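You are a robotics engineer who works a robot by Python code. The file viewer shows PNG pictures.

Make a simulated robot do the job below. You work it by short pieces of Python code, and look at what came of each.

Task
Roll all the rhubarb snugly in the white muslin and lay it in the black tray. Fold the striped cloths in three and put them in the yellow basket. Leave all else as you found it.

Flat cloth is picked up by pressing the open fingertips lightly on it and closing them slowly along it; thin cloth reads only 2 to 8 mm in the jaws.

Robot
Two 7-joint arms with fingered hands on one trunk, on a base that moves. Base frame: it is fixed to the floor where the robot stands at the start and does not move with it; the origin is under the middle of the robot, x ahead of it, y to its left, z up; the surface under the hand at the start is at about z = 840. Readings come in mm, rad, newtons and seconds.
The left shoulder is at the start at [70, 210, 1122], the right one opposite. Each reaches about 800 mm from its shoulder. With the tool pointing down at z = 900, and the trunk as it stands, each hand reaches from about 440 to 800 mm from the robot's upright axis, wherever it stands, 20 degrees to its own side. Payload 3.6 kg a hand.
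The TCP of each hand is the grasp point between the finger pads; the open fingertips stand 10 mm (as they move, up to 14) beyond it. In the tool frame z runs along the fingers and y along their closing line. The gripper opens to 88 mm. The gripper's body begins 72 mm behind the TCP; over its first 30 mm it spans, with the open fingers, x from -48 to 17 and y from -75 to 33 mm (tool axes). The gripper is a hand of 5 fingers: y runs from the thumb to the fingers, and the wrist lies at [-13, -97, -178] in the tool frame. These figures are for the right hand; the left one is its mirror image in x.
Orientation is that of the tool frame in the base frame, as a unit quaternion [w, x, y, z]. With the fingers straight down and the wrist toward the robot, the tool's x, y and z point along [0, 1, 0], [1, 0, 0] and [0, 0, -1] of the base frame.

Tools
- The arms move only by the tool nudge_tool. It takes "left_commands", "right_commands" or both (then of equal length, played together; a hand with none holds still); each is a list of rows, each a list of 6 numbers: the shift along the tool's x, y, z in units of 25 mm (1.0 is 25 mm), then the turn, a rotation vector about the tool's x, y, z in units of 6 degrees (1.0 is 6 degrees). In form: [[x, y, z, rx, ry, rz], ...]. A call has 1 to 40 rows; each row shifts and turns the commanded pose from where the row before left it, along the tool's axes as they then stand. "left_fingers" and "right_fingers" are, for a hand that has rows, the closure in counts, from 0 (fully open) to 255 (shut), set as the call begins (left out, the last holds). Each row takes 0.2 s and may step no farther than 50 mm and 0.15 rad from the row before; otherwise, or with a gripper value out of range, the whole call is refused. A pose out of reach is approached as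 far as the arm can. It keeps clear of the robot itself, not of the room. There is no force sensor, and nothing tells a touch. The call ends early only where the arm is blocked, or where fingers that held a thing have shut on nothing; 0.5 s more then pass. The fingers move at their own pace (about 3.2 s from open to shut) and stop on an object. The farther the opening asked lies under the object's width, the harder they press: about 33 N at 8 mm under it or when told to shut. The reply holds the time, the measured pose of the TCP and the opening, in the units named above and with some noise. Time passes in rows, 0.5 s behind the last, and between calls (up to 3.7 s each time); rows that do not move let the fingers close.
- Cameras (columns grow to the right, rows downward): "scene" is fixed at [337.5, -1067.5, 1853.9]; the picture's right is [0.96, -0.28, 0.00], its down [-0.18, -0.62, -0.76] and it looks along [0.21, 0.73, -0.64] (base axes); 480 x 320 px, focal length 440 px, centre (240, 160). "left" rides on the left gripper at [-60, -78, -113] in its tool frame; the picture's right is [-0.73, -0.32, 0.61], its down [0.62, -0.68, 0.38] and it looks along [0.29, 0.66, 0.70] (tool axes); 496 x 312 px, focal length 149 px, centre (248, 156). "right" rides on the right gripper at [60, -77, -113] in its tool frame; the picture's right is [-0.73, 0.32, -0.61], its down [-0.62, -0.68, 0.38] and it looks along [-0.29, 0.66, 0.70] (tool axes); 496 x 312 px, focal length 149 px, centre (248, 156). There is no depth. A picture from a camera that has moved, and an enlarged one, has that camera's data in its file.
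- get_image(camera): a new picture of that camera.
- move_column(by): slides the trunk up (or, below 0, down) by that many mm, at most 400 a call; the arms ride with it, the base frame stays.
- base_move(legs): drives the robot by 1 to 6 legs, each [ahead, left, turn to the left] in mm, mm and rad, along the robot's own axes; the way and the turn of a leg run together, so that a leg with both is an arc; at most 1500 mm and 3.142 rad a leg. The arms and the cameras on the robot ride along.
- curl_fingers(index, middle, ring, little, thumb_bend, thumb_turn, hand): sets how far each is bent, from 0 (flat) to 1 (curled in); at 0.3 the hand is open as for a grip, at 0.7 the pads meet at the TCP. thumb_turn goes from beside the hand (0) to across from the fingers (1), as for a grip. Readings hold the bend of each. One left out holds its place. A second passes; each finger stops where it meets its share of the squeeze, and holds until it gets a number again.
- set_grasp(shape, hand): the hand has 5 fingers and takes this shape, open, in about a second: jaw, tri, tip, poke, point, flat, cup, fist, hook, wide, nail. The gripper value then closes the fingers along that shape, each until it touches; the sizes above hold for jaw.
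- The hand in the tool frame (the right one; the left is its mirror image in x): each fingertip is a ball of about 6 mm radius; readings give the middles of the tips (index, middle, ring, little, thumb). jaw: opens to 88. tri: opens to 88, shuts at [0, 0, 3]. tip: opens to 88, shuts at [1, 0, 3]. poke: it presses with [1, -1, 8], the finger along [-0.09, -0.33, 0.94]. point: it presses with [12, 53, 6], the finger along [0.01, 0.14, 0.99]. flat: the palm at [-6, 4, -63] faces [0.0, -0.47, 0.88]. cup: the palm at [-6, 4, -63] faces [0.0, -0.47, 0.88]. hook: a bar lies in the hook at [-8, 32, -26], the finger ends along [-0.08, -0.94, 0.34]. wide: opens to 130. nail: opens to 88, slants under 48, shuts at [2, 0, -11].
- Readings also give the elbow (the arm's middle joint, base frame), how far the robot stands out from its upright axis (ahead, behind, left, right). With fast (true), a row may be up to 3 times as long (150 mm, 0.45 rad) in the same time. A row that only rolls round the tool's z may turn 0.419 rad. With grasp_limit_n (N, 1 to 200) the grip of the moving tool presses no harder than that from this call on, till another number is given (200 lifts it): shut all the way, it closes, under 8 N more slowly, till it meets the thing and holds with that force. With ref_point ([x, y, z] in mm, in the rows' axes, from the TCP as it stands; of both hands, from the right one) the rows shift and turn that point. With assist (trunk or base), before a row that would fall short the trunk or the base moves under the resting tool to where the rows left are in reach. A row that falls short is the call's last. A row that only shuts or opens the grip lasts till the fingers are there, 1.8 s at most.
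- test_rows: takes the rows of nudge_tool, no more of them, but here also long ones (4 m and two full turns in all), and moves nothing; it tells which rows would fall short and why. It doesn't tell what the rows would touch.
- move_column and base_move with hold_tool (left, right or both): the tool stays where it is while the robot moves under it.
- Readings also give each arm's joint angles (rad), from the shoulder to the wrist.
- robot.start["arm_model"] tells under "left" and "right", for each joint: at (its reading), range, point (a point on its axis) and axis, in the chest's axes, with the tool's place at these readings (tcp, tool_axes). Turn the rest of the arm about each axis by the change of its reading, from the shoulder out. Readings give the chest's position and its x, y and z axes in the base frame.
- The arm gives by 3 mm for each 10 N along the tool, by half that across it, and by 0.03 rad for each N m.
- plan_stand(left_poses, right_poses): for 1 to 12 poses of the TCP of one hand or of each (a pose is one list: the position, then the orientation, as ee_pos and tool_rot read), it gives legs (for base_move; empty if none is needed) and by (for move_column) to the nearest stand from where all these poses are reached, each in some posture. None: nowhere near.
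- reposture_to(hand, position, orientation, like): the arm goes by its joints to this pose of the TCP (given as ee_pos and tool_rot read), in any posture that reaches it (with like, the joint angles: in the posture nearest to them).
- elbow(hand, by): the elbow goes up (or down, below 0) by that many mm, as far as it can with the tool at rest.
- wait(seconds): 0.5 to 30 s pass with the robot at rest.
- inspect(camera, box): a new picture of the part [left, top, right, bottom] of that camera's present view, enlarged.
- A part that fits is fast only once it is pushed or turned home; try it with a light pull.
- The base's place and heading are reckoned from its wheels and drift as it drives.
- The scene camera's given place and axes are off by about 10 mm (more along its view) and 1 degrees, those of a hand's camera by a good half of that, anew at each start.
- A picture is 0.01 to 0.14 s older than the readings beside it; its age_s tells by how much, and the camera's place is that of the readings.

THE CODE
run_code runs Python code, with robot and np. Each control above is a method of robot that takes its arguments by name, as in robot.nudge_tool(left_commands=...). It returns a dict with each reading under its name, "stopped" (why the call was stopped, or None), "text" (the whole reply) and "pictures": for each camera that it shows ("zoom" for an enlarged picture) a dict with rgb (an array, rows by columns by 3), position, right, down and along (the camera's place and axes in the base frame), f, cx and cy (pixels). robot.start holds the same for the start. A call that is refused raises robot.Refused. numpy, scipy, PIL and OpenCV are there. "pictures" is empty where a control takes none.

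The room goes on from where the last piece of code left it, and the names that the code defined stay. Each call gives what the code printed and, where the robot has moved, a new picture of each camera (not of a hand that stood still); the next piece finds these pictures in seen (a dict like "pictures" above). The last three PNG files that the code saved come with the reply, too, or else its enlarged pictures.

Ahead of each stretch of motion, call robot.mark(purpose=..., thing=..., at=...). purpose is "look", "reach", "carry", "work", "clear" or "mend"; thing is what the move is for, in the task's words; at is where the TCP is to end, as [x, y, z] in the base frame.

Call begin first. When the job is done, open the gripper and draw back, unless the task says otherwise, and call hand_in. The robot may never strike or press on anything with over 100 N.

Request:
begin()

```text
The code runs in /workdir/runs/start0.
t: 0.0
left_ee_pos: [472.9, 250.3, 1072.4]
left_tool_rot: [-0.001, 0.707, 0.707, -0.001]
left_finger_gap: 87.6
left_shape: jaw
left_bend: [0.3, 0.3, 0.3, 0.3, 0.3, 0.97]
left_fingertips: [[-4.9, 49.1, 2.5], [9.2, 49.9, 3.4], [22.6, 49.5, -0.5], [36.3, 48.2, -16.4], [-0.4, -50.1, 1.0]]
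left_joint angles: [-0.295, 2.194, 0.501, 2.171, 1.583, -0.937, 1.026]
left_elbow: [150.0, 451.0, 1296.0]
right_ee_pos: [515.1, -240.1, 1061.2]
right_tool_rot: [0.0, 0.705, 0.71, 0.0]
right_finger_gap: 87.6
right_shape: jaw
right_bend: [0.3, 0.3, 0.3, 0.3, 0.3, 0.97]
right_fingertips: [[5.0, 49.2, 2.5], [-9.1, 50.2, 3.3], [-22.7, 50.3, -0.3], [-35.8, 48.8, -16.6], [1.0, -49.8, 1.3]]
right_joint angles: [2.267, 1.051, -2.016, 2.033, -1.738, 1.197, -2.138]
right_elbow: [212.0, -463.0, 1224.0]
trunk travel left (down, up): [-657.0, 283.0]
robot x, y, heading: [-0.4, 0.7, 0.0]
stands out: [580.0, 270.0, 530.0, 540.0]
chest position: [5.0, -2.4, 1125.0]
chest axes: [[1.0, -0.0001, -0.0044], [0.0001, 1.0, 0.0022], [0.0044, -0.0022, 1.0]]
at 0 s; pictures: scene, right, left
```

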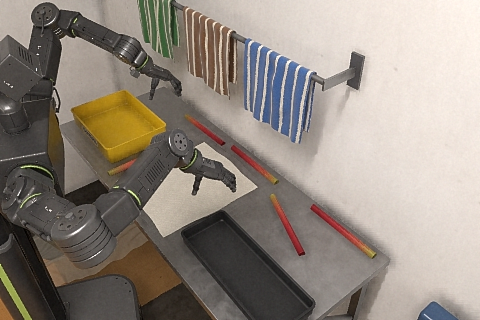

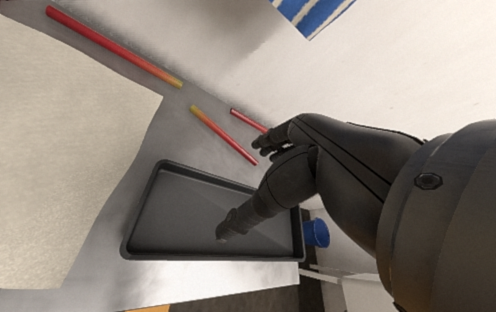

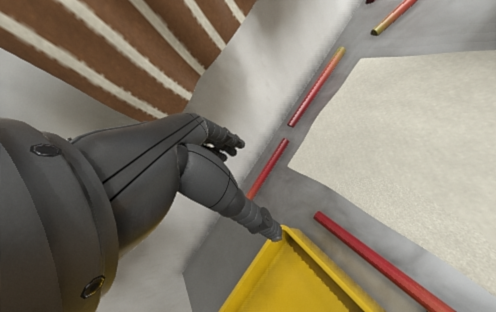

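```python
import os, json
print(robot.start.keys())
for k,v in robot.start['pictures'].items():
    print(k, {a:(b if a!='rgb' else b.shape) for a,b in v.items()})
print(robot.start['arm_model'])
r=robot.inspect(camera='scene', box=[60,60,240,180])
r=robot.inspect(camera='scene', box=[120,0,330,150])
r=robot.inspect(camera='scene', box=[130,130,400,320])
print(r['text'])
```

```text
dict_keys(['stopped', 'text', 't', 'left_ee_pos', 'left_tool_rot', 'left_finger_gap', 'left_shape', 'left_bend', 'left_fingertips', 'left_joint angles', 'left_elbow', 'right_ee_pos', 'right_tool_rot', 'right_finger_gap', 'right_shape', 'right_bend', 'right_fingertips', 'right_joint angles', 'right_elbow', 'trunk travel left (down, up)', 'robot x, y, heading', 'stands out', 'chest position', 'chest axes', 'pictures', 'arm_model'])
scene {'position': array([  337.5, -1067.5,  1853.9]), 'right': array([ 0.9597, -0.2811,  0.    ]), 'down': array([-0.1812, -0.6188, -0.7644]), 'along': array([ 0.2148,  0.7336, -0.6448]), 'f': 439.6, 'cx': 240.0, 'cy': 160.0, 'age_s': 0.026, 'rgb': (320, 480, 3)}
right {'position': array([ 436.7, -181.3, 1174.8]), 'right': array([ 0.3256, -0.7243,  0.6078]), 'down': array([-0.6774, -0.6272, -0.3845]), 'along': array([ 0.6597, -0.2865, -0.6948]), 'f': 149.4, 'cx': 248.0, 'cy': 156.0, 'age_s': 0.04, 'rgb': (312, 496, 3)}
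left {'position': array([ 394.6,  189.4, 1187.4]), 'right': array([-0.3234, -0.7253, -0.6078]), 'down': array([-0.6806,  0.6245, -0.3832]), 'along': array([ 0.6575,  0.2897, -0.6956]), 'f': 149.4, 'cx': 248.0, 'cy': 156.0, 'age_s': 0.022, 'rgb': (312, 496, 3)}
{'left': {'at': [-0.29514, 2.19336, 0.50004, 2.17084, 1.58354, -0.93689, 1.02573], 'range': [[-1.15192, 2.96706], [-0.40143, 2.56563], [-2.56563, 2.56563], [0.03491, 2.51327], [-2.86234, 2.86234], [-1.41372, 1.41372], [-3.00197, 3.00197]], 'point': [[65.0, 144.8, -3.5], [65.0, 212.7, -3.6], [80.4, 287.6, 47.6], [144.0, 454.2, 170.8], [228.2, 404.8, 166.3], [365.1, 268.2, 124.0], [398.6, 268.0, 80.3]], 'axis': [[0.0, -1.0, 0.0022], [0.958, -0.0006, -0.2866], [-0.1671, -0.8136, -0.5569], [0.2551, 0.51, -0.8215], [-0.6917, 0.6899, 0.2136], [-0.6789, -0.5202, -0.5182], [-0.6082, 0.003, 0.7938]], 'slides': [False, False, False, False, False, False, False], 'tcp': [463.4, 254.9, -53.0], 'tool_axes': [[0.0003, 1.0, -0.0036], [1.0, -0.0003, 0.008], [0.008, -0.0036, -1.0]]}, 'right': {'at': [2.26666, 1.05121, -2.01603, 2.03418, -1.73835, 1.1973, -2.13855], 'range': [[-1.15192, 2.96706], [-0.40143, 2.56563], [-2.56563, 2.56563], [0.03491, 2.51327], [-2.86234, 2.86234], [-1.41372, 1.41372], [-3.00197, 3.00197]], 'point': [[65.0, -139.9, -2.9], [65.0, -207.9, -2.7], [100.0, -287.7, 26.9], [207.0, -460.9, 101.1], [285.6, -404.1, 112.9], [407.3, -247.9, 115.3], [440.8, -247.9, 71.7]], 'axis': [[0.0, -1.0, 0.0022], [0.6444, -0.0017, -0.7647], [0.3797, -0.8673, 0.3218], [-0.2957, 0.2159, 0.9306], [0.6145, 0.7888, 0.0122], [-0.6718, 0.5314, -0.516], [0.6093, 0.0003, -0.793]], 'slides': [False, False, False, False, False, False, False], 'tcp': [505.7, -235.5, -61.7], 'tool_axes': [[-0.0062, 1.0, -0.0044], [0.9999, 0.0062, 0.0093], [0.0094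, -0.0044, -0.9999]]}}
1.68 times; it has an f, cx and cy of its own
at 0 s; pictures: 002_zoom.png, 003_zoom.png, 004_zoom.png
```

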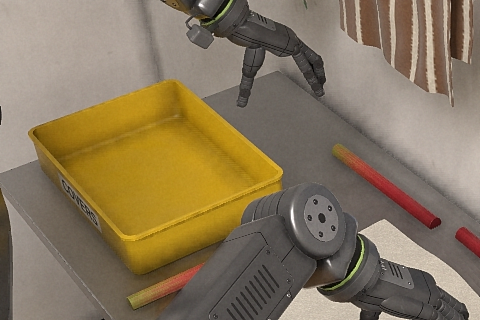

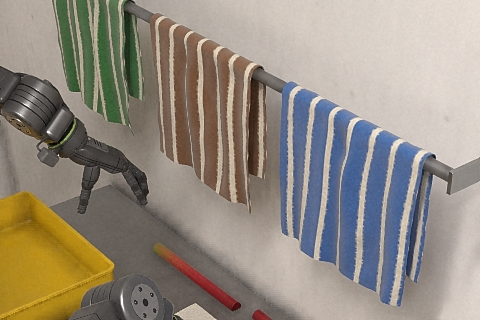

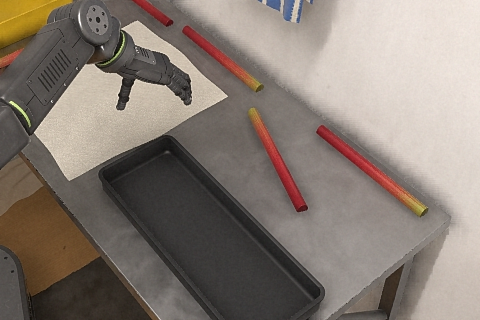

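```python
from PIL import Image, ImageDraw
import cv2
from scipy.spatial.transform import Rotation as Rot
def ray(p,u,v):
    d=np.array(p['along'])+np.array(p['right'])*(u-p['cx'])/p['f']+np.array(p['down'])*(v-p['cy'])/p['f']
    return np.array(p['position'],float), d/np.linalg.norm(d)
def onz(p,u,v,z=840):
    o,d=ray(p,u,v); return o+d*(z-o[2])/d[2]
def proj(p,X):
    X=np.asarray(X,float)-p['position']
    w=X@p['along']
    return np.stack([p['cx']+p['f']*(X@p['right'])/w, p['cy']+p['f']*(X@p['down'])/w],-1)
def tri(obs):
    A=np.zeros((3,3));b=np.zeros(3)
    rs=[ray(*o) for o in obs]
    for o,d in rs:
        M=np.eye(3)-np.outer(d,d);A+=M;b+=M@o
    X=np.linalg.solve(A,b)
    return X,[round(float(np.linalg.norm((np.eye(3)-np.outer(d,d))@(X-o))),1) for o,d in rs]
def mosaic(cam,nx,ny,box=None):
    # a high-resolution picture from enlarged tiles
    base=robot.get_image(camera=cam)['pictures'][cam]
    H,W=base['rgb'].shape[:2]
    if box is None: box=[0,0,W,H]
    tiles=[]
    for j in range(ny):
        for i in range(nx):
            b=[box[0]+(box[2]-box[0])*i/nx, box[1]+(box[3]-box[1])*j/ny, box[0]+(box[2]-box[0])*(i+1)/nx, box[1]+(box[3]-box[1])*(j+1)/ny]
            tiles.append(robot.inspect(camera=cam,box=[int(round(x)) for x in b])['pictures']['zoom'])
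    return base,tiles
base,tiles=mosaic('scene',3,3)
for t in tiles: print({a:(b if a!='rgb' else b.shape) for a,b in t.items()})
```

```text
{'position': array([  337.5, -1067.5,  1853.9]), 'right': array([ 0.9597, -0.2811,  0.    ]), 'down': array([-0.1812, -0.6188, -0.7644]), 'along': array([ 0.2148,  0.7336, -0.6448]), 'f': 1314.7, 'cx': 717.8, 'cy': 478.5, 'age_s': 0.026, 'rgb': (320, 480, 3)}
{'position': array([  337.5, -1067.5,  1853.9]), 'right': array([ 0.9597, -0.2811,  0.    ]), 'down': array([-0.1812, -0.6188, -0.7644]), 'along': array([ 0.2148,  0.7336, -0.6448]), 'f': 1314.7, 'cx': 240.0, 'cy': 478.5, 'age_s': 0.026, 'rgb': (320, 480, 3)}
{'position': array([  337.5, -1067.5,  1853.9]), 'right': array([ 0.9597, -0.2811,  0.    ]), 'down': array([-0.1812, -0.6188, -0.7644]), 'along': array([ 0.2148,  0.7336, -0.6448]), 'f': 1314.7, 'cx': -237.8, 'cy': 478.5, 'age_s': 0.026, 'rgb': (320, 480, 3)}
{'position': array([  337.5, -1067.5,  1853.9]), 'right': array([ 0.9597, -0.2811,  0.    ]), 'down': array([-0.1812, -0.6188, -0.7644]), 'along': array([ 0.2148,  0.7336, -0.6448]), 'f': 1318.8, 'cx': 720.0, 'cy': 160.0, 'age_s': 0.026, 'rgb': (320, 480, 3)}
{'position': array([  337.5, -1067.5,  1853.9]), 'right': array([ 0.9597, -0.2811,  0.    ]), 'down': array([-0.1812, -0.6188, -0.7644]), 'along': array([ 0.2148,  0.7336, -0.6448]), 'f': 1318.8, 'cx': 240.0, 'cy': 160.0, 'age_s': 0.026, 'rgb': (320, 480, 3)}
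{'position': array([  337.5, -1067.5,  1853.9]), 'right': array([ 0.9597, -0.2811,  0.    ]), 'down': array([-0.1812, -0.6188, -0.7644]), 'along': array([ 0.2148,  0.7336, -0.6448]), 'f': 1318.8, 'cx': -240.0, 'cy': 160.0, 'age_s': 0.026, 'rgb': (320, 480, 3)}
{'position': array([  337.5, -1067.5,  1853.9]), 'right': array([ 0.9597, -0.2811,  0.    ]), 'down': array([-0.1812, -0.6188, -0.7644]), 'along': array([ 0.2148,  0.7336, -0.6448]), 'f': 1314.7, 'cx': 717.8, 'cy': -158.5, 'age_s': 0.026, 'rgb': (320, 480, 3)}
{'position': array([  337.5, -1067.5,  1853.9]), 'right': array([ 0.9597, -0.2811,  0.    ]), 'down': array([-0.1812, -0.6188, -0.7644]), 'along': array([ 0.2148,  0.7336, -0.6448]), 'f': 1314.7, 'cx': 240.0, 'cy': -158.5, 'age_s': 0.026, 'rgb': (320, 480, 3)}
{'position': array([  337.5, -1067.5,  1853.9]), 'right': array([ 0.9597, -0.2811,  0.    ]), 'down': array([-0.1812, -0.6188, -0.7644]), 'along': array([ 0.2148,  0.7336, -0.6448]), 'f': 1314.7, 'cx': -237.8, 'cy': -158.5, 'age_s': 0.026, 'rgb': (320, 480, 3)}
at 0 s; pictures: 012_zoom.png, 013_zoom.png, 014_zoom.png
```

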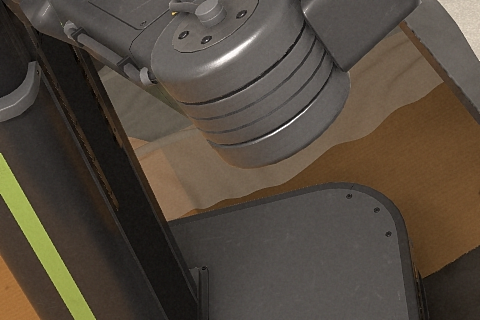

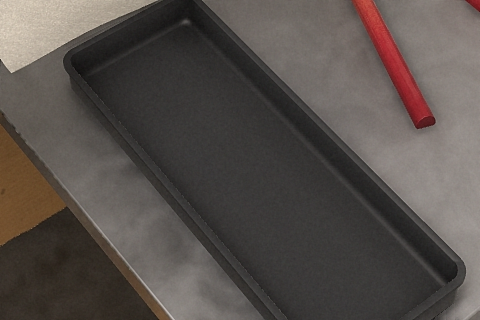

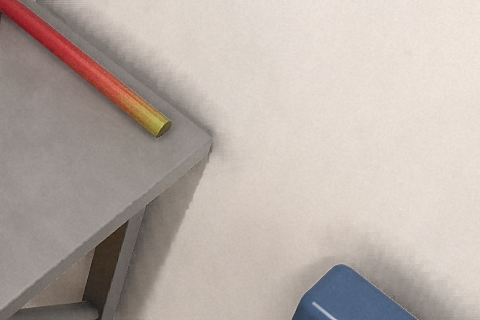

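```python
def hires(cam,n=3,box=None,S=None):
    base=robot.get_image(camera=cam)['pictures'][cam]
    H,W=base['rgb'].shape[:2]
    if box is None: box=[0,0,W,H]
    S=S or n
    tw,th=W/S,H/S
    nx=int(np.ceil((box[2]-box[0])/tw-1e-6)); ny=int(np.ceil((box[3]-box[1])/th-1e-6))
    OW,OH=int((box[2]-box[0])*S),int((box[3]-box[1])*S)
    out=np.zeros((OH,OW,3),np.uint8)
    P=dict(base); P['f']=base['f']*S; P['cx']=(base['cx']-box[0])*S; P['cy']=(base['cy']-box[1])*S
    for j in range(ny):
        for i in range(nx):
            x0=min(box[0]+i*tw, W-tw); y0=min(box[1]+j*th,H-th)
            b=[int(np.floor(x0)),int(np.floor(y0)),min(W,int(np.ceil(x0+tw))),min(H,int(np.ceil(y0+th)))]
            t=robot.inspect(camera=cam,box=b)['pictures']['zoom']
            s=P['f']/t['f']
            # pixel-centre convention: index+0.5
            M=np.array([[s,0,P['cx']-s*t['cx']+0.5*s-0.5],[0,s,P['cy']-s*t['cy']+0.5*s-0.5]])
            w=cv2.warpAffine(t['rgb'],M,(OW,OH),flags=cv2.INTER_LINEAR,borderMode=cv2.BORDER_REPLICATE)
            m=cv2.warpAffine(np.ones(t['rgb'].shape[:2],np.uint8),M,(OW,OH),flags=cv2.INTER_NEAREST)>0
            out[m]=w[m]
    P['rgb']=out
    return P
def save(P,name):
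    Image.fromarray(P['rgb'] if isinstance(P,dict) else P).save(name)
def ortho(P,z=840,xr=(250,950),yr=(-750,750),s=1.0,grid=100,name=None):
    # top view: up = +x, left = +y
    xs=np.arange(xr[1],xr[0],-1/s); ys=np.arange(yr[1],yr[0],-1/s)
    Y,X=np.meshgrid(ys,xs)
    pts=np.stack([X,Y,np.full_like(X,z)],-1)
    uv=proj(P,pts).astype(np.float32)-0.5
    w=(pts-P['position'])@P['along']
    im=cv2.remap(P['rgb'],uv[...,0],uv[...,1],cv2.INTER_CUBIC)
    im[w<=0]=0
    I=Image.fromarray(im); D=ImageDraw.Draw(I,'RGBA')
    if grid:
        for x in range(int(np.ceil(xr[0]/grid)*grid),int(xr[1])+1,grid):
            r=(xr[1]-x)*s; D.line([(0,r),(I.width,r)],fill=(0,255,255,70)); D.text((2,r+1),str(x),fill=(0,255,255,255))
        for y in range(int(np.ceil(yr[0]/grid)*grid),int(yr[1])+1,grid):
            c=(yr[1]-y)*s; D.line([(c,0),(c,I.height)],fill=(0,255,255,70)); D.text((c+2,2),str(y),fill=(0,255,255,255))
    if name: I.save(name)
    return np.array(I)
S0=hires('scene',3); L0=hires('left',3); R0=hires('right',3)
save(S0,'s0.png'); save(L0,'l0.png'); save(R0,'r0.png')
```

```text
at 0 s; pictures: s0.png, l0.png, r0.png
```

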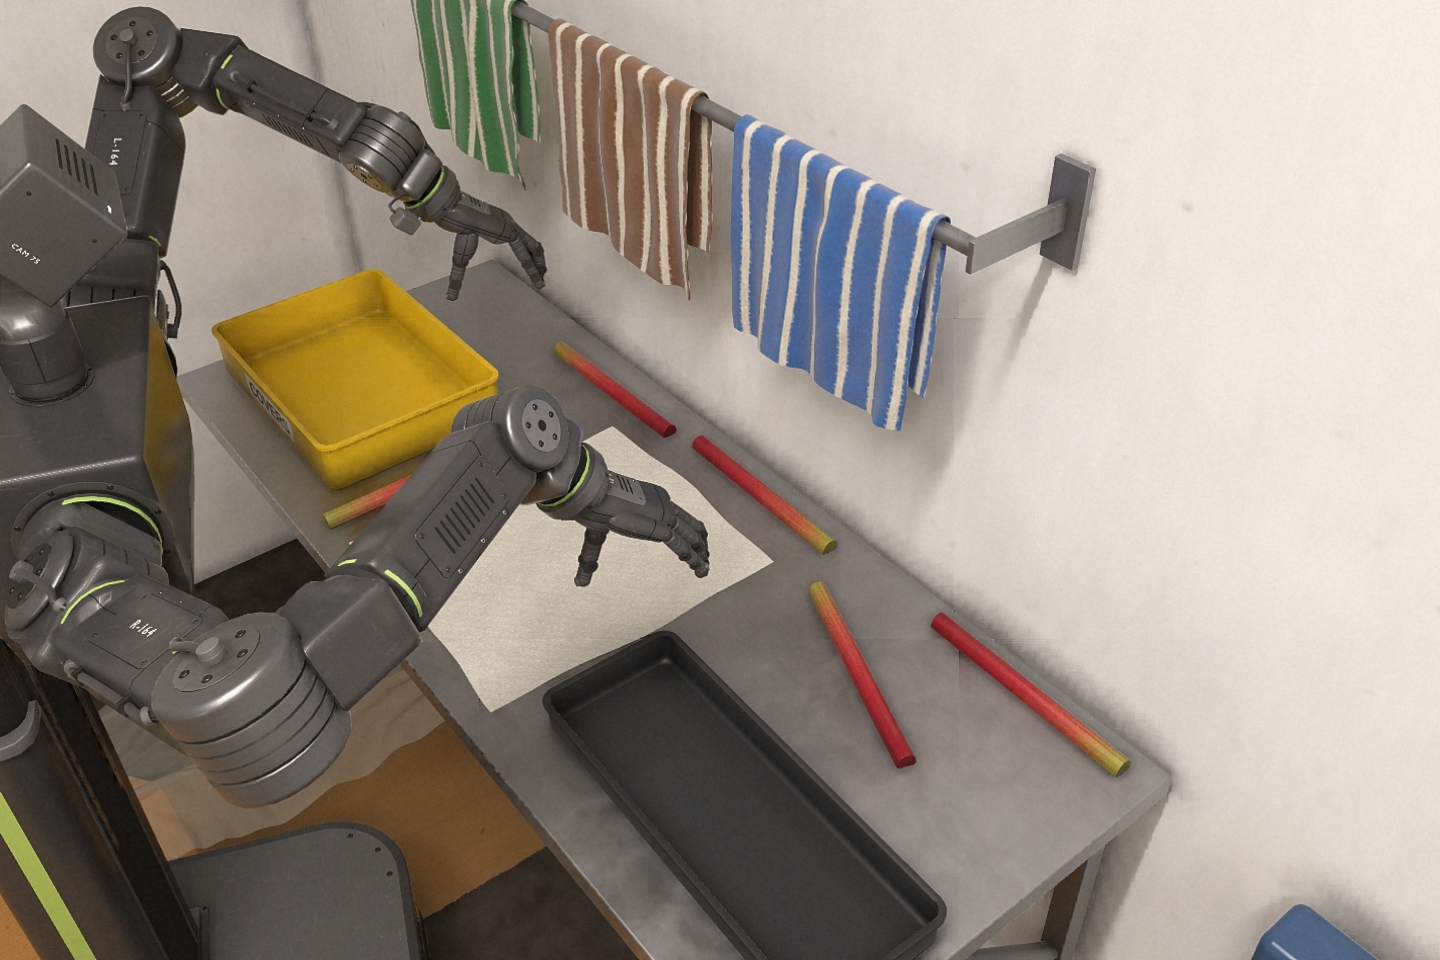

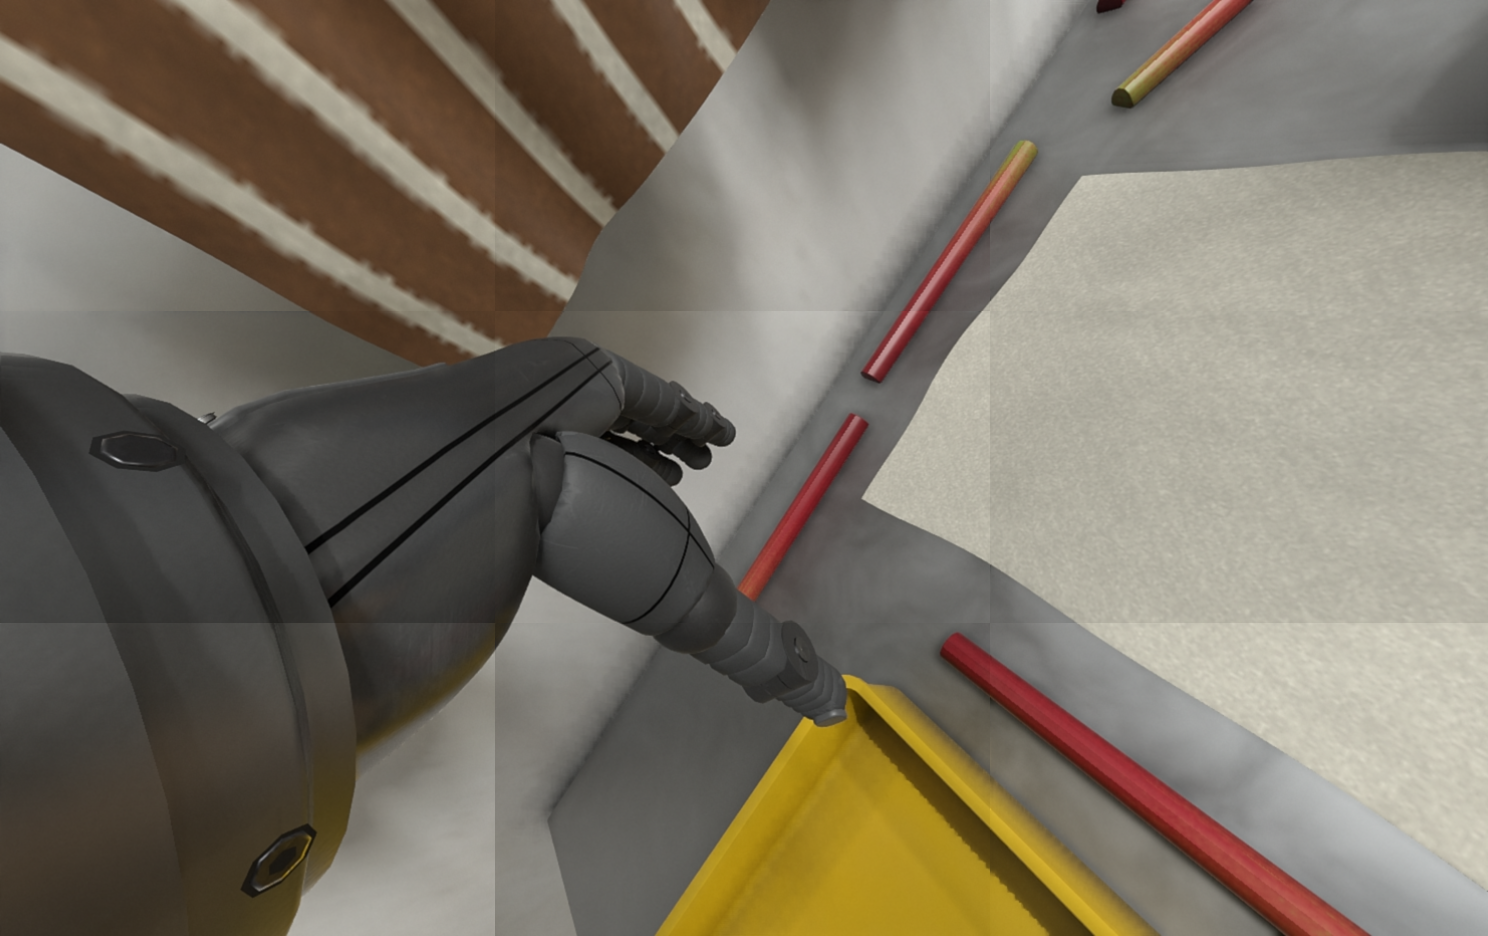

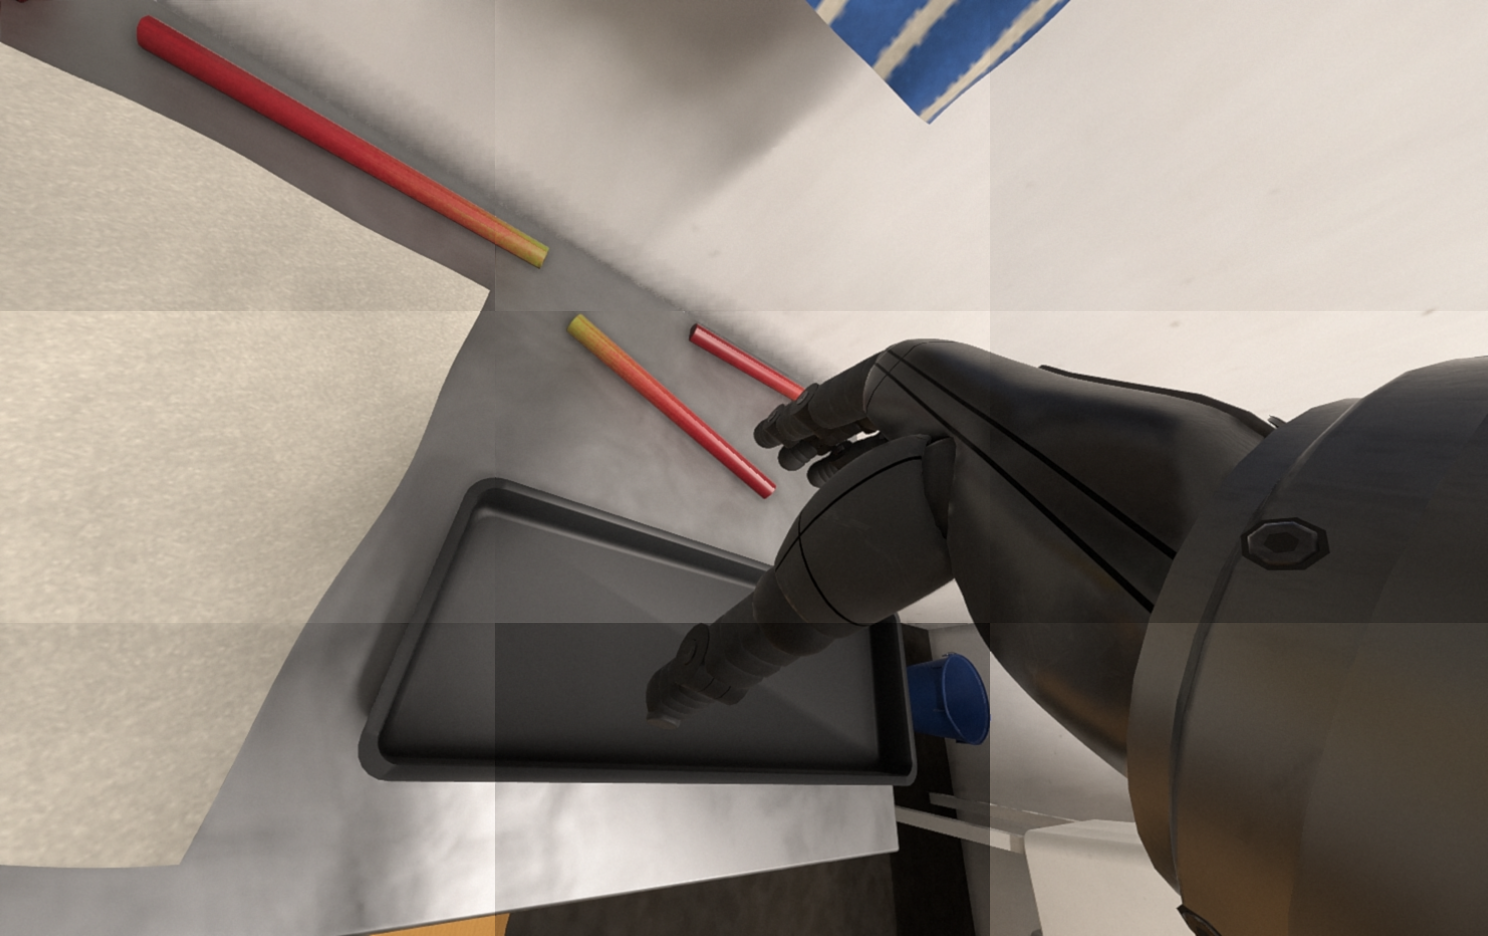

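```python
ortho(S0,name='os.png',xr=(200,950),yr=(-850,850),s=0.9); ortho(L0,name='ol.png',xr=(200,950),yr=(-850,850),s=0.9); ortho(R0,name='or.png',xr=(200,950),yr=(-850,850),s=0.9)
for nm,obs in {
 'mus far right':[(S0,773,562),(L0,1082,177),(R0,490,291)],
 'mus far left':[(S0,612,427),(L0,862,498)],
 'mus near right':[(S0,492,712),(R0,181,864)],
 'blue corner':[(S0,902,430),(R0,930,124)],
 'blue corner b':[(S0,922,398),(R0,930,124)],
 'tab far left':[(S0,497,260),(L0,549,820)],
 'tray far left':[(S0,664,632),(R0,484,480)],
 'tray near left':[(S0,543,697),(R0,362,768)],
 'bask far right':[(S0,498,372),(L0,848,676)],
}.items():
    print(nm,*tri(obs))
```

```text
mus far right [702.47520222 -54.80145864 848.54596545] [17.0, 9.0, 9.9]
mus far left [588.41812074 240.41828    836.55257405] [14.2, 14.2]
mus near right [ 363.1199605  -166.49142373  809.70577332] [3.0, 3.0]
blue corner [ 757.68923572 -212.39084305 1131.93788944] [8.6, 8.6]
blue corner b [ 779.44613566 -205.60607331 1140.79866188] [5.4, 5.4]
tab far left [505.66678631 670.47913429 851.39962314] [13.6, 13.6]
tray far left [ 556.04324296 -150.62377619  865.43124359] [12.4, 12.4]
tray near left [ 415.76117802 -200.00092852  854.41082465] [5.5, 5.5]
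bask far right [459.74656832 303.98247859 897.95581307] [10.7, 10.7]
at 0 s; pictures: os.png, ol.png, or.png
```

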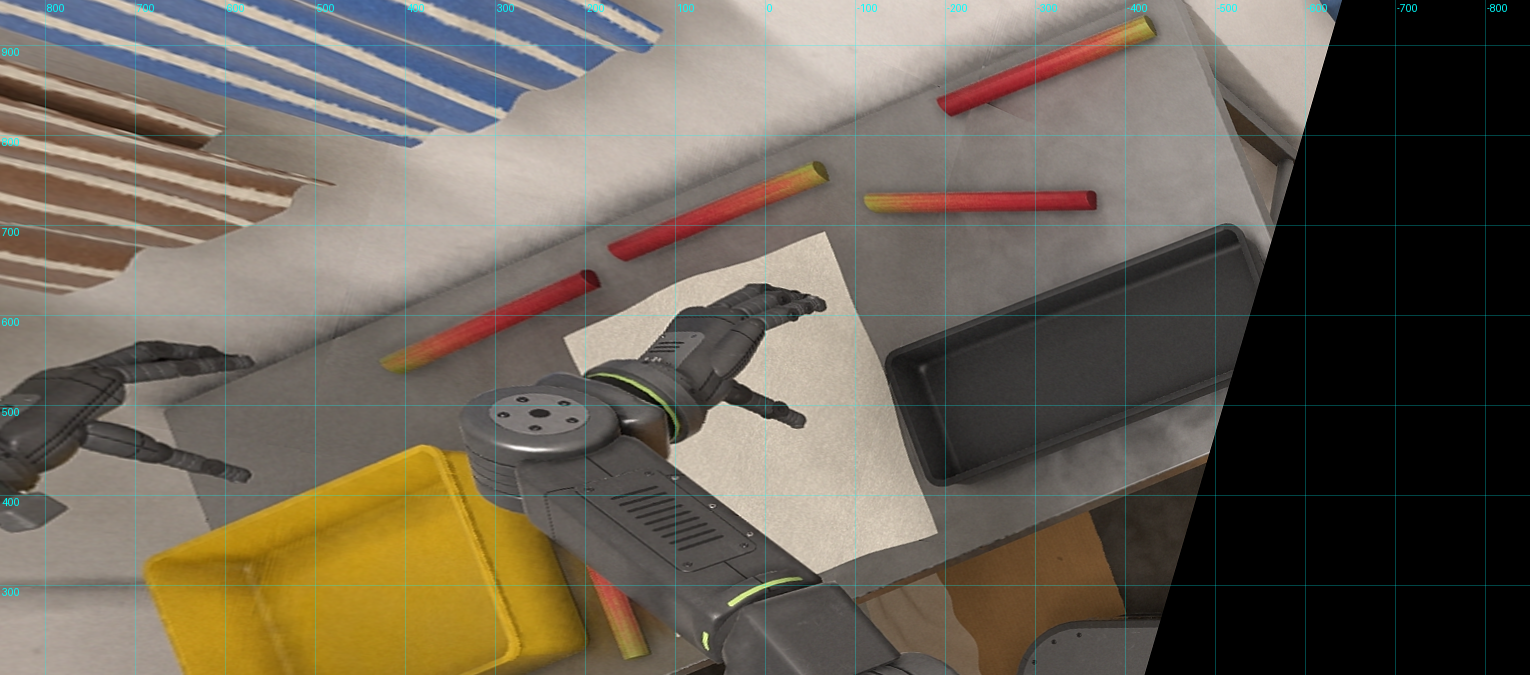

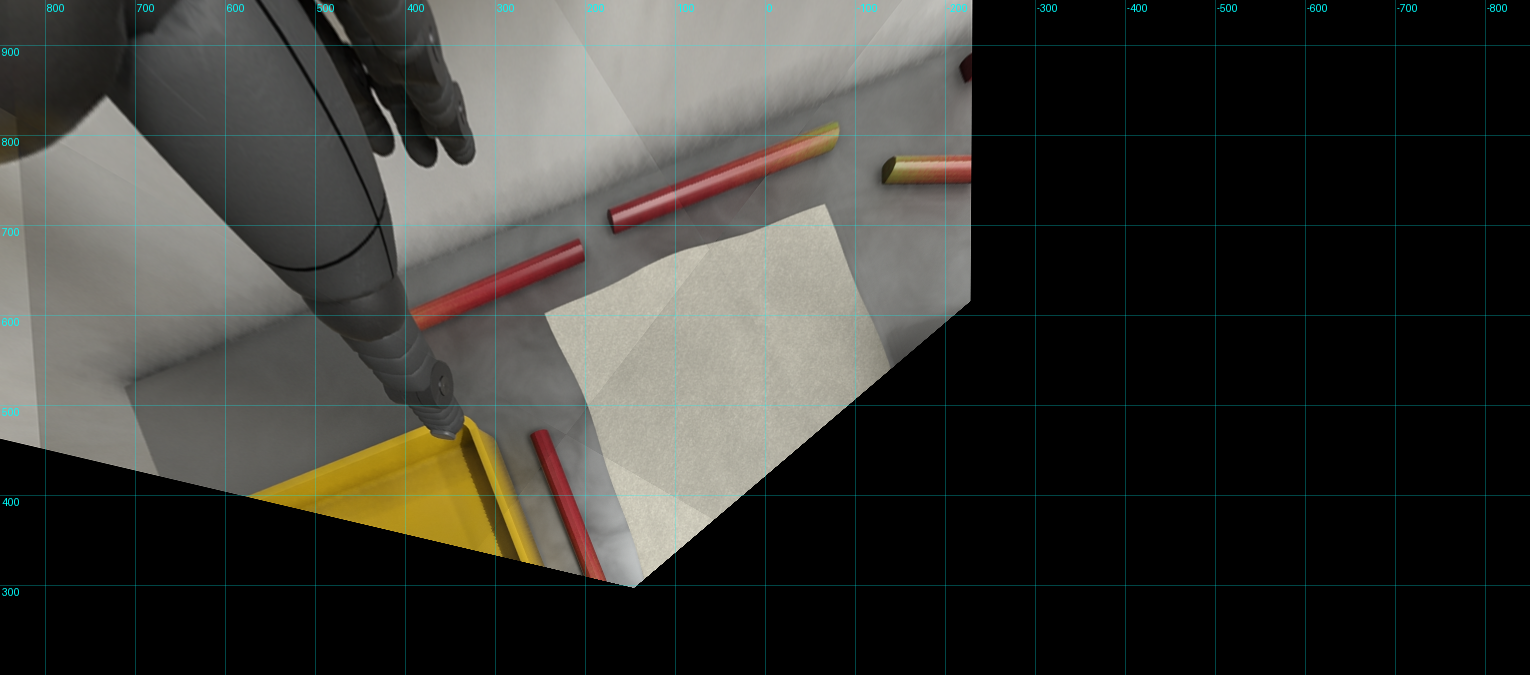

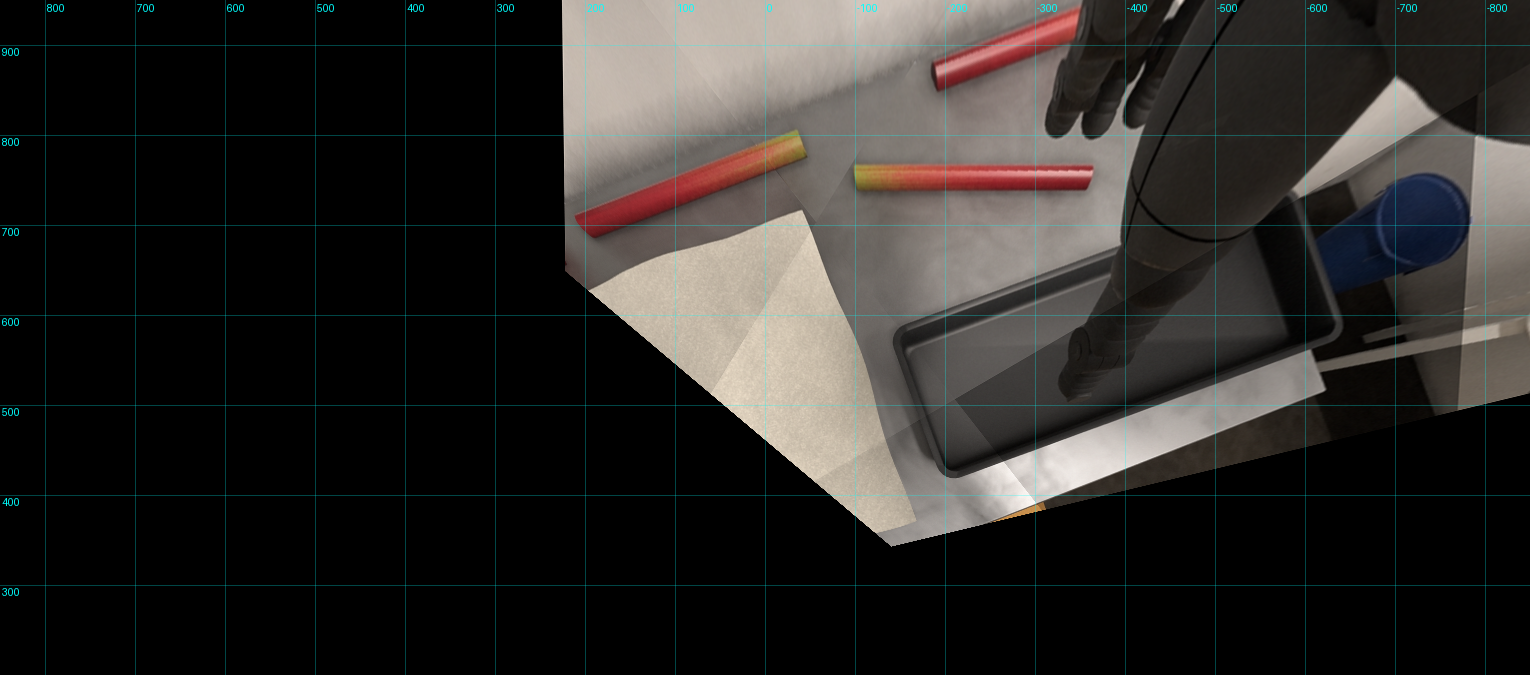

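```python
def q2R(q): return Rot.from_quat([q[1],q[2],q[3],q[0]]).as_matrix()
def R2q(R):
    q=Rot.from_matrix(R).as_quat(); return [q[3],q[0],q[1],q[2]]
st=robot.start
def tips(st,h):
    R=q2R(st[h+'_tool_rot']); return np.array(st[h+'_ee_pos'])+np.array(st[h+'_fingertips'])@R.T
def crops(items,name,half=40,sc=4,cols=5):
    # items: (P,u,v,label); grid of enlarged crops with tick marks in P's pixels
    n=len(items); rows=(n+cols-1)//cols; w=2*half*sc
    out=Image.new('RGB',(w*min(cols,n),w*rows))
    for k,(P,u,v,lab) in enumerate(items):
        u0,v0=int(round(u))-half,int(round(v))-half
        im=Image.fromarray(P['rgb']).crop((u0,v0,u0+2*half,v0+2*half)).resize((w,w),Image.BICUBIC)
        D=ImageDraw.Draw(im)
        stp=10 if half<=50 else 20
        for x in range((u0//stp+1)*stp,u0+2*half,stp):
            D.line([((x-u0)*sc,0),((x-u0)*sc,6)],fill=(0,255,255))
            if x%(2*stp)==0: D.text(((x-u0)*sc-10,7),str(x),fill=(0,255,255))
        for y in range((v0//stp+1)*stp,v0+2*half,stp):
            D.line([(0,(y-v0)*sc),(6,(y-v0)*sc)],fill=(0,255,255))
            if y%(2*stp)==0: D.text((8,(y-v0)*sc-5),str(y),fill=(0,255,255))
        cx,cy=(u-u0)*sc,(v-v0)*sc
        D.ellipse([cx-2,cy-2,cx+2,cy+2],fill=(255,0,255))
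        D.text((w//2-30,w-14),lab,fill=(255,255,0)); D.rectangle([0,0,w-1,w-1],outline=(0,0,0))
        out.paste(im,((k%cols)*w,(k//cols)*w))
    out.save(name)
def overlay(P,pts,name,box=None,sc=1,rad=None,gamma=1.0):
    a=P['rgb'] if gamma==1 else (255*(P['rgb']/255.)**gamma).astype(np.uint8)
    im=Image.fromarray(a)
    if box is None: box=[0,0,im.width,im.height]
    im=im.crop(box); im=im.resize((int(im.width*sc),int(im.height*sc)),Image.BICUBIC)
    D=ImageDraw.Draw(im)
    for X in pts:
        u,v=proj(P,X); r=3 if rad is None else rad*P['f']/((np.array(X)-P['position'])@P['along'])*sc
        x,y=(u-box[0])*sc,(v-box[1])*sc
        D.ellipse([x-r,y-r,x+r,y+r],outline=(0,255,0))
    if name: im.save(name)
    return im
S6=hires('scene',S=6,box=[130,60,260,210])
overlay(S6,list(tips(st,'left'))+list(tips(st,'right')),'a.png',rad=6,sc=1.2,gamma=0.7)
a=overlay(L0,tips(st,'left'),None,rad=6,box=[560,330,900,760],sc=2,gamma=0.6)
b=overlay(R0,tips(st,'right'),None,rad=6,box=[600,330,940,760],sc=2,gamma=0.6)
o=Image.new('RGB',(a.width*2,a.height)); o.paste(a,(0,0)); o.paste(b,(a.width,0)); o.save('b.png')
print(proj(S6,tips(st,'left')),proj(S6,tips(st,'right')),proj(L0,tips(st,'left')),proj(R0,tips(st,'right')))
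```

```text
[[324.26661179 169.03943228]
 [321.16688004 157.9876503 ]
 [315.6193045  140.72578209]
 [306.77559687 105.3166431 ]
 [149.10186941 187.98839066]] [[622.96680018 715.7696226 ]
 [634.04130757 737.44057929]
 [642.95986726 751.80621641]
 [648.1007963  744.99983562]
 [406.74440713 764.16311876]] [[718.57259694 451.60106547]
 [695.4757884  472.68729409]
 [667.18228789 489.68548676]
 [616.01490132 498.89297374]
 [810.92391347 710.00066543]] [[768.09688212 447.48357971]
 [791.76471416 468.3768347 ]
 [820.38406272 485.18265946]
 [871.59491286 493.30530393]
 [672.48449416 706.10257366]]
at 0 s; pictures: a.png, b.png
```

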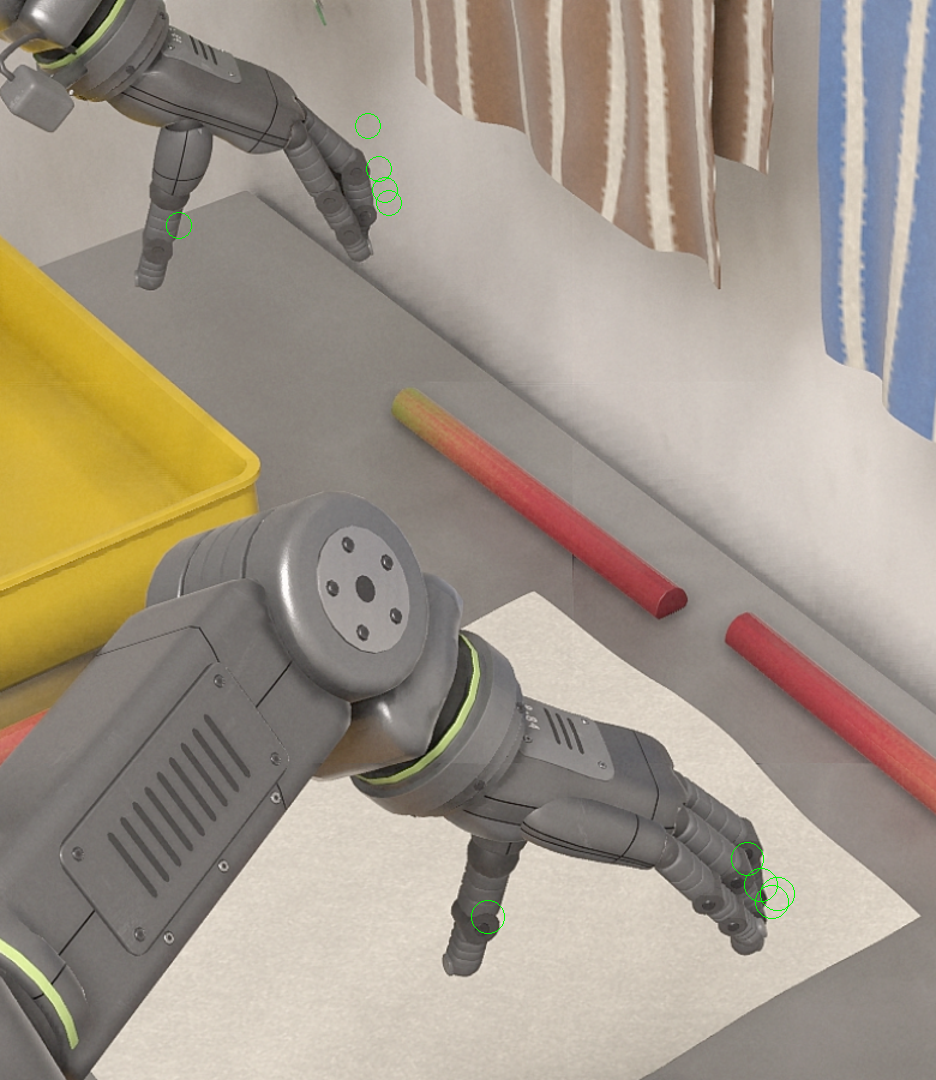

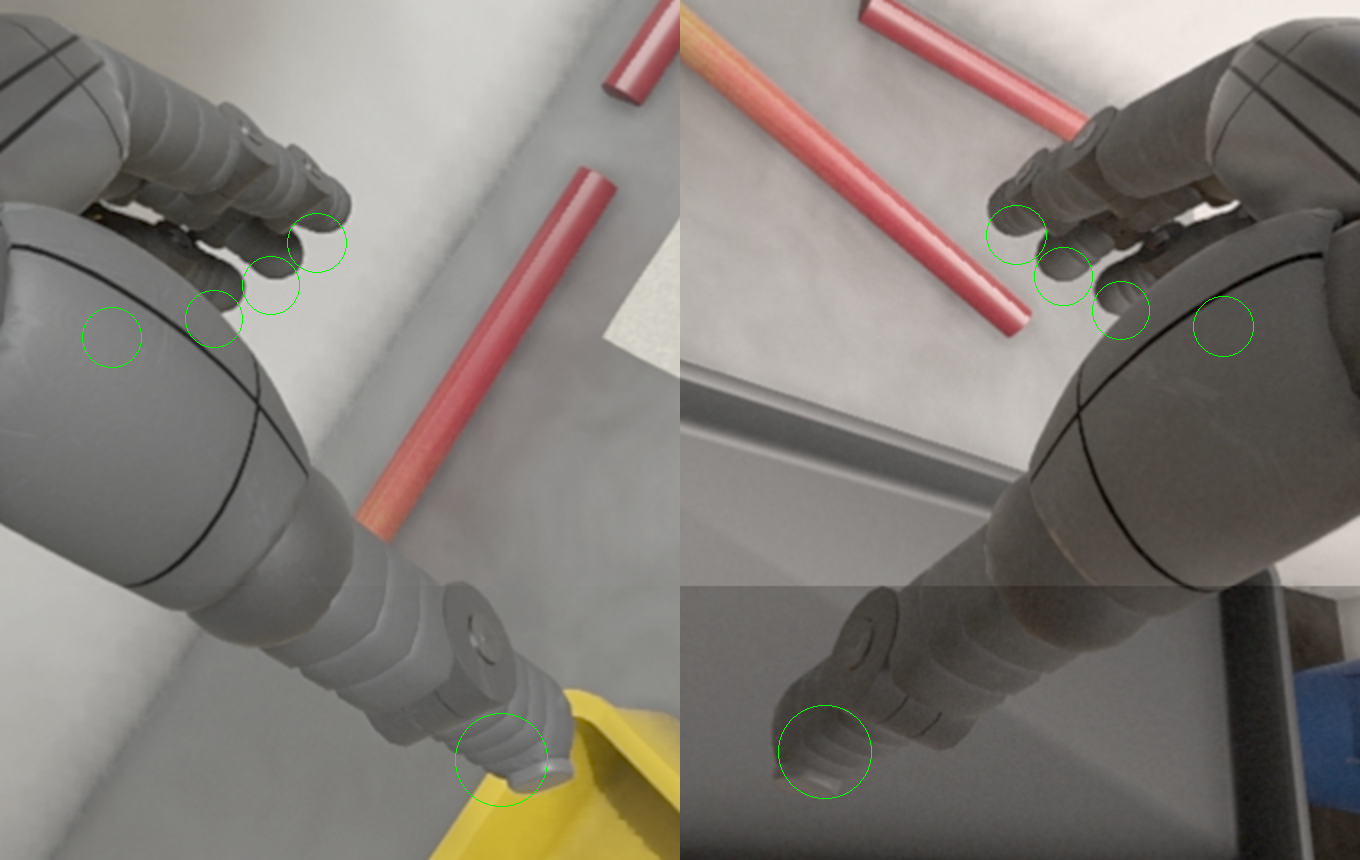

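```python
items=[(S0,773,562,'mFR'),(L0,1082,177,'mFR'),(R0,490,291,'mFR'),(S0,612,427,'mFL'),(L0,862,498,'mFL'),
(S0,492,712,'mNR'),(R0,181,864,'mNR'),(S0,902,430,'blue'),(R0,930,124,'blue'),(S0,497,260,'tFL'),
(L0,549,820,'tFL'),(S0,828,548,'s2y'),(R0,543,258,'s2y'),(L0,1026,147,'s2y'),(S0,669,431,'s1r')]
crops(items,'a.png',half=36,sc=4)
items=[(L0,858,420,'s1r'),(S0,700,441,'s2r'),(L0,872,376,'s2r'),(R0,147,30,'s2r'),(S0,817,588,'s3y'),
(L0,1122,99,'s3y'),(R0,577,322,'s3y'),(S0,906,762,'s3r'),(R0,769,492,'s3r'),(S0,938,620,'s4r'),(R0,696,332,'s4r'),(S0,1122,768,'s4y'),(S0,330,520,'s5y'),(L0,950,645,'s5r'),(S0,561,348,'s1y')]
crops(items,'b.png',half=36,sc=4)
```

```text
at 0 s; pictures: a.png, b.png
```

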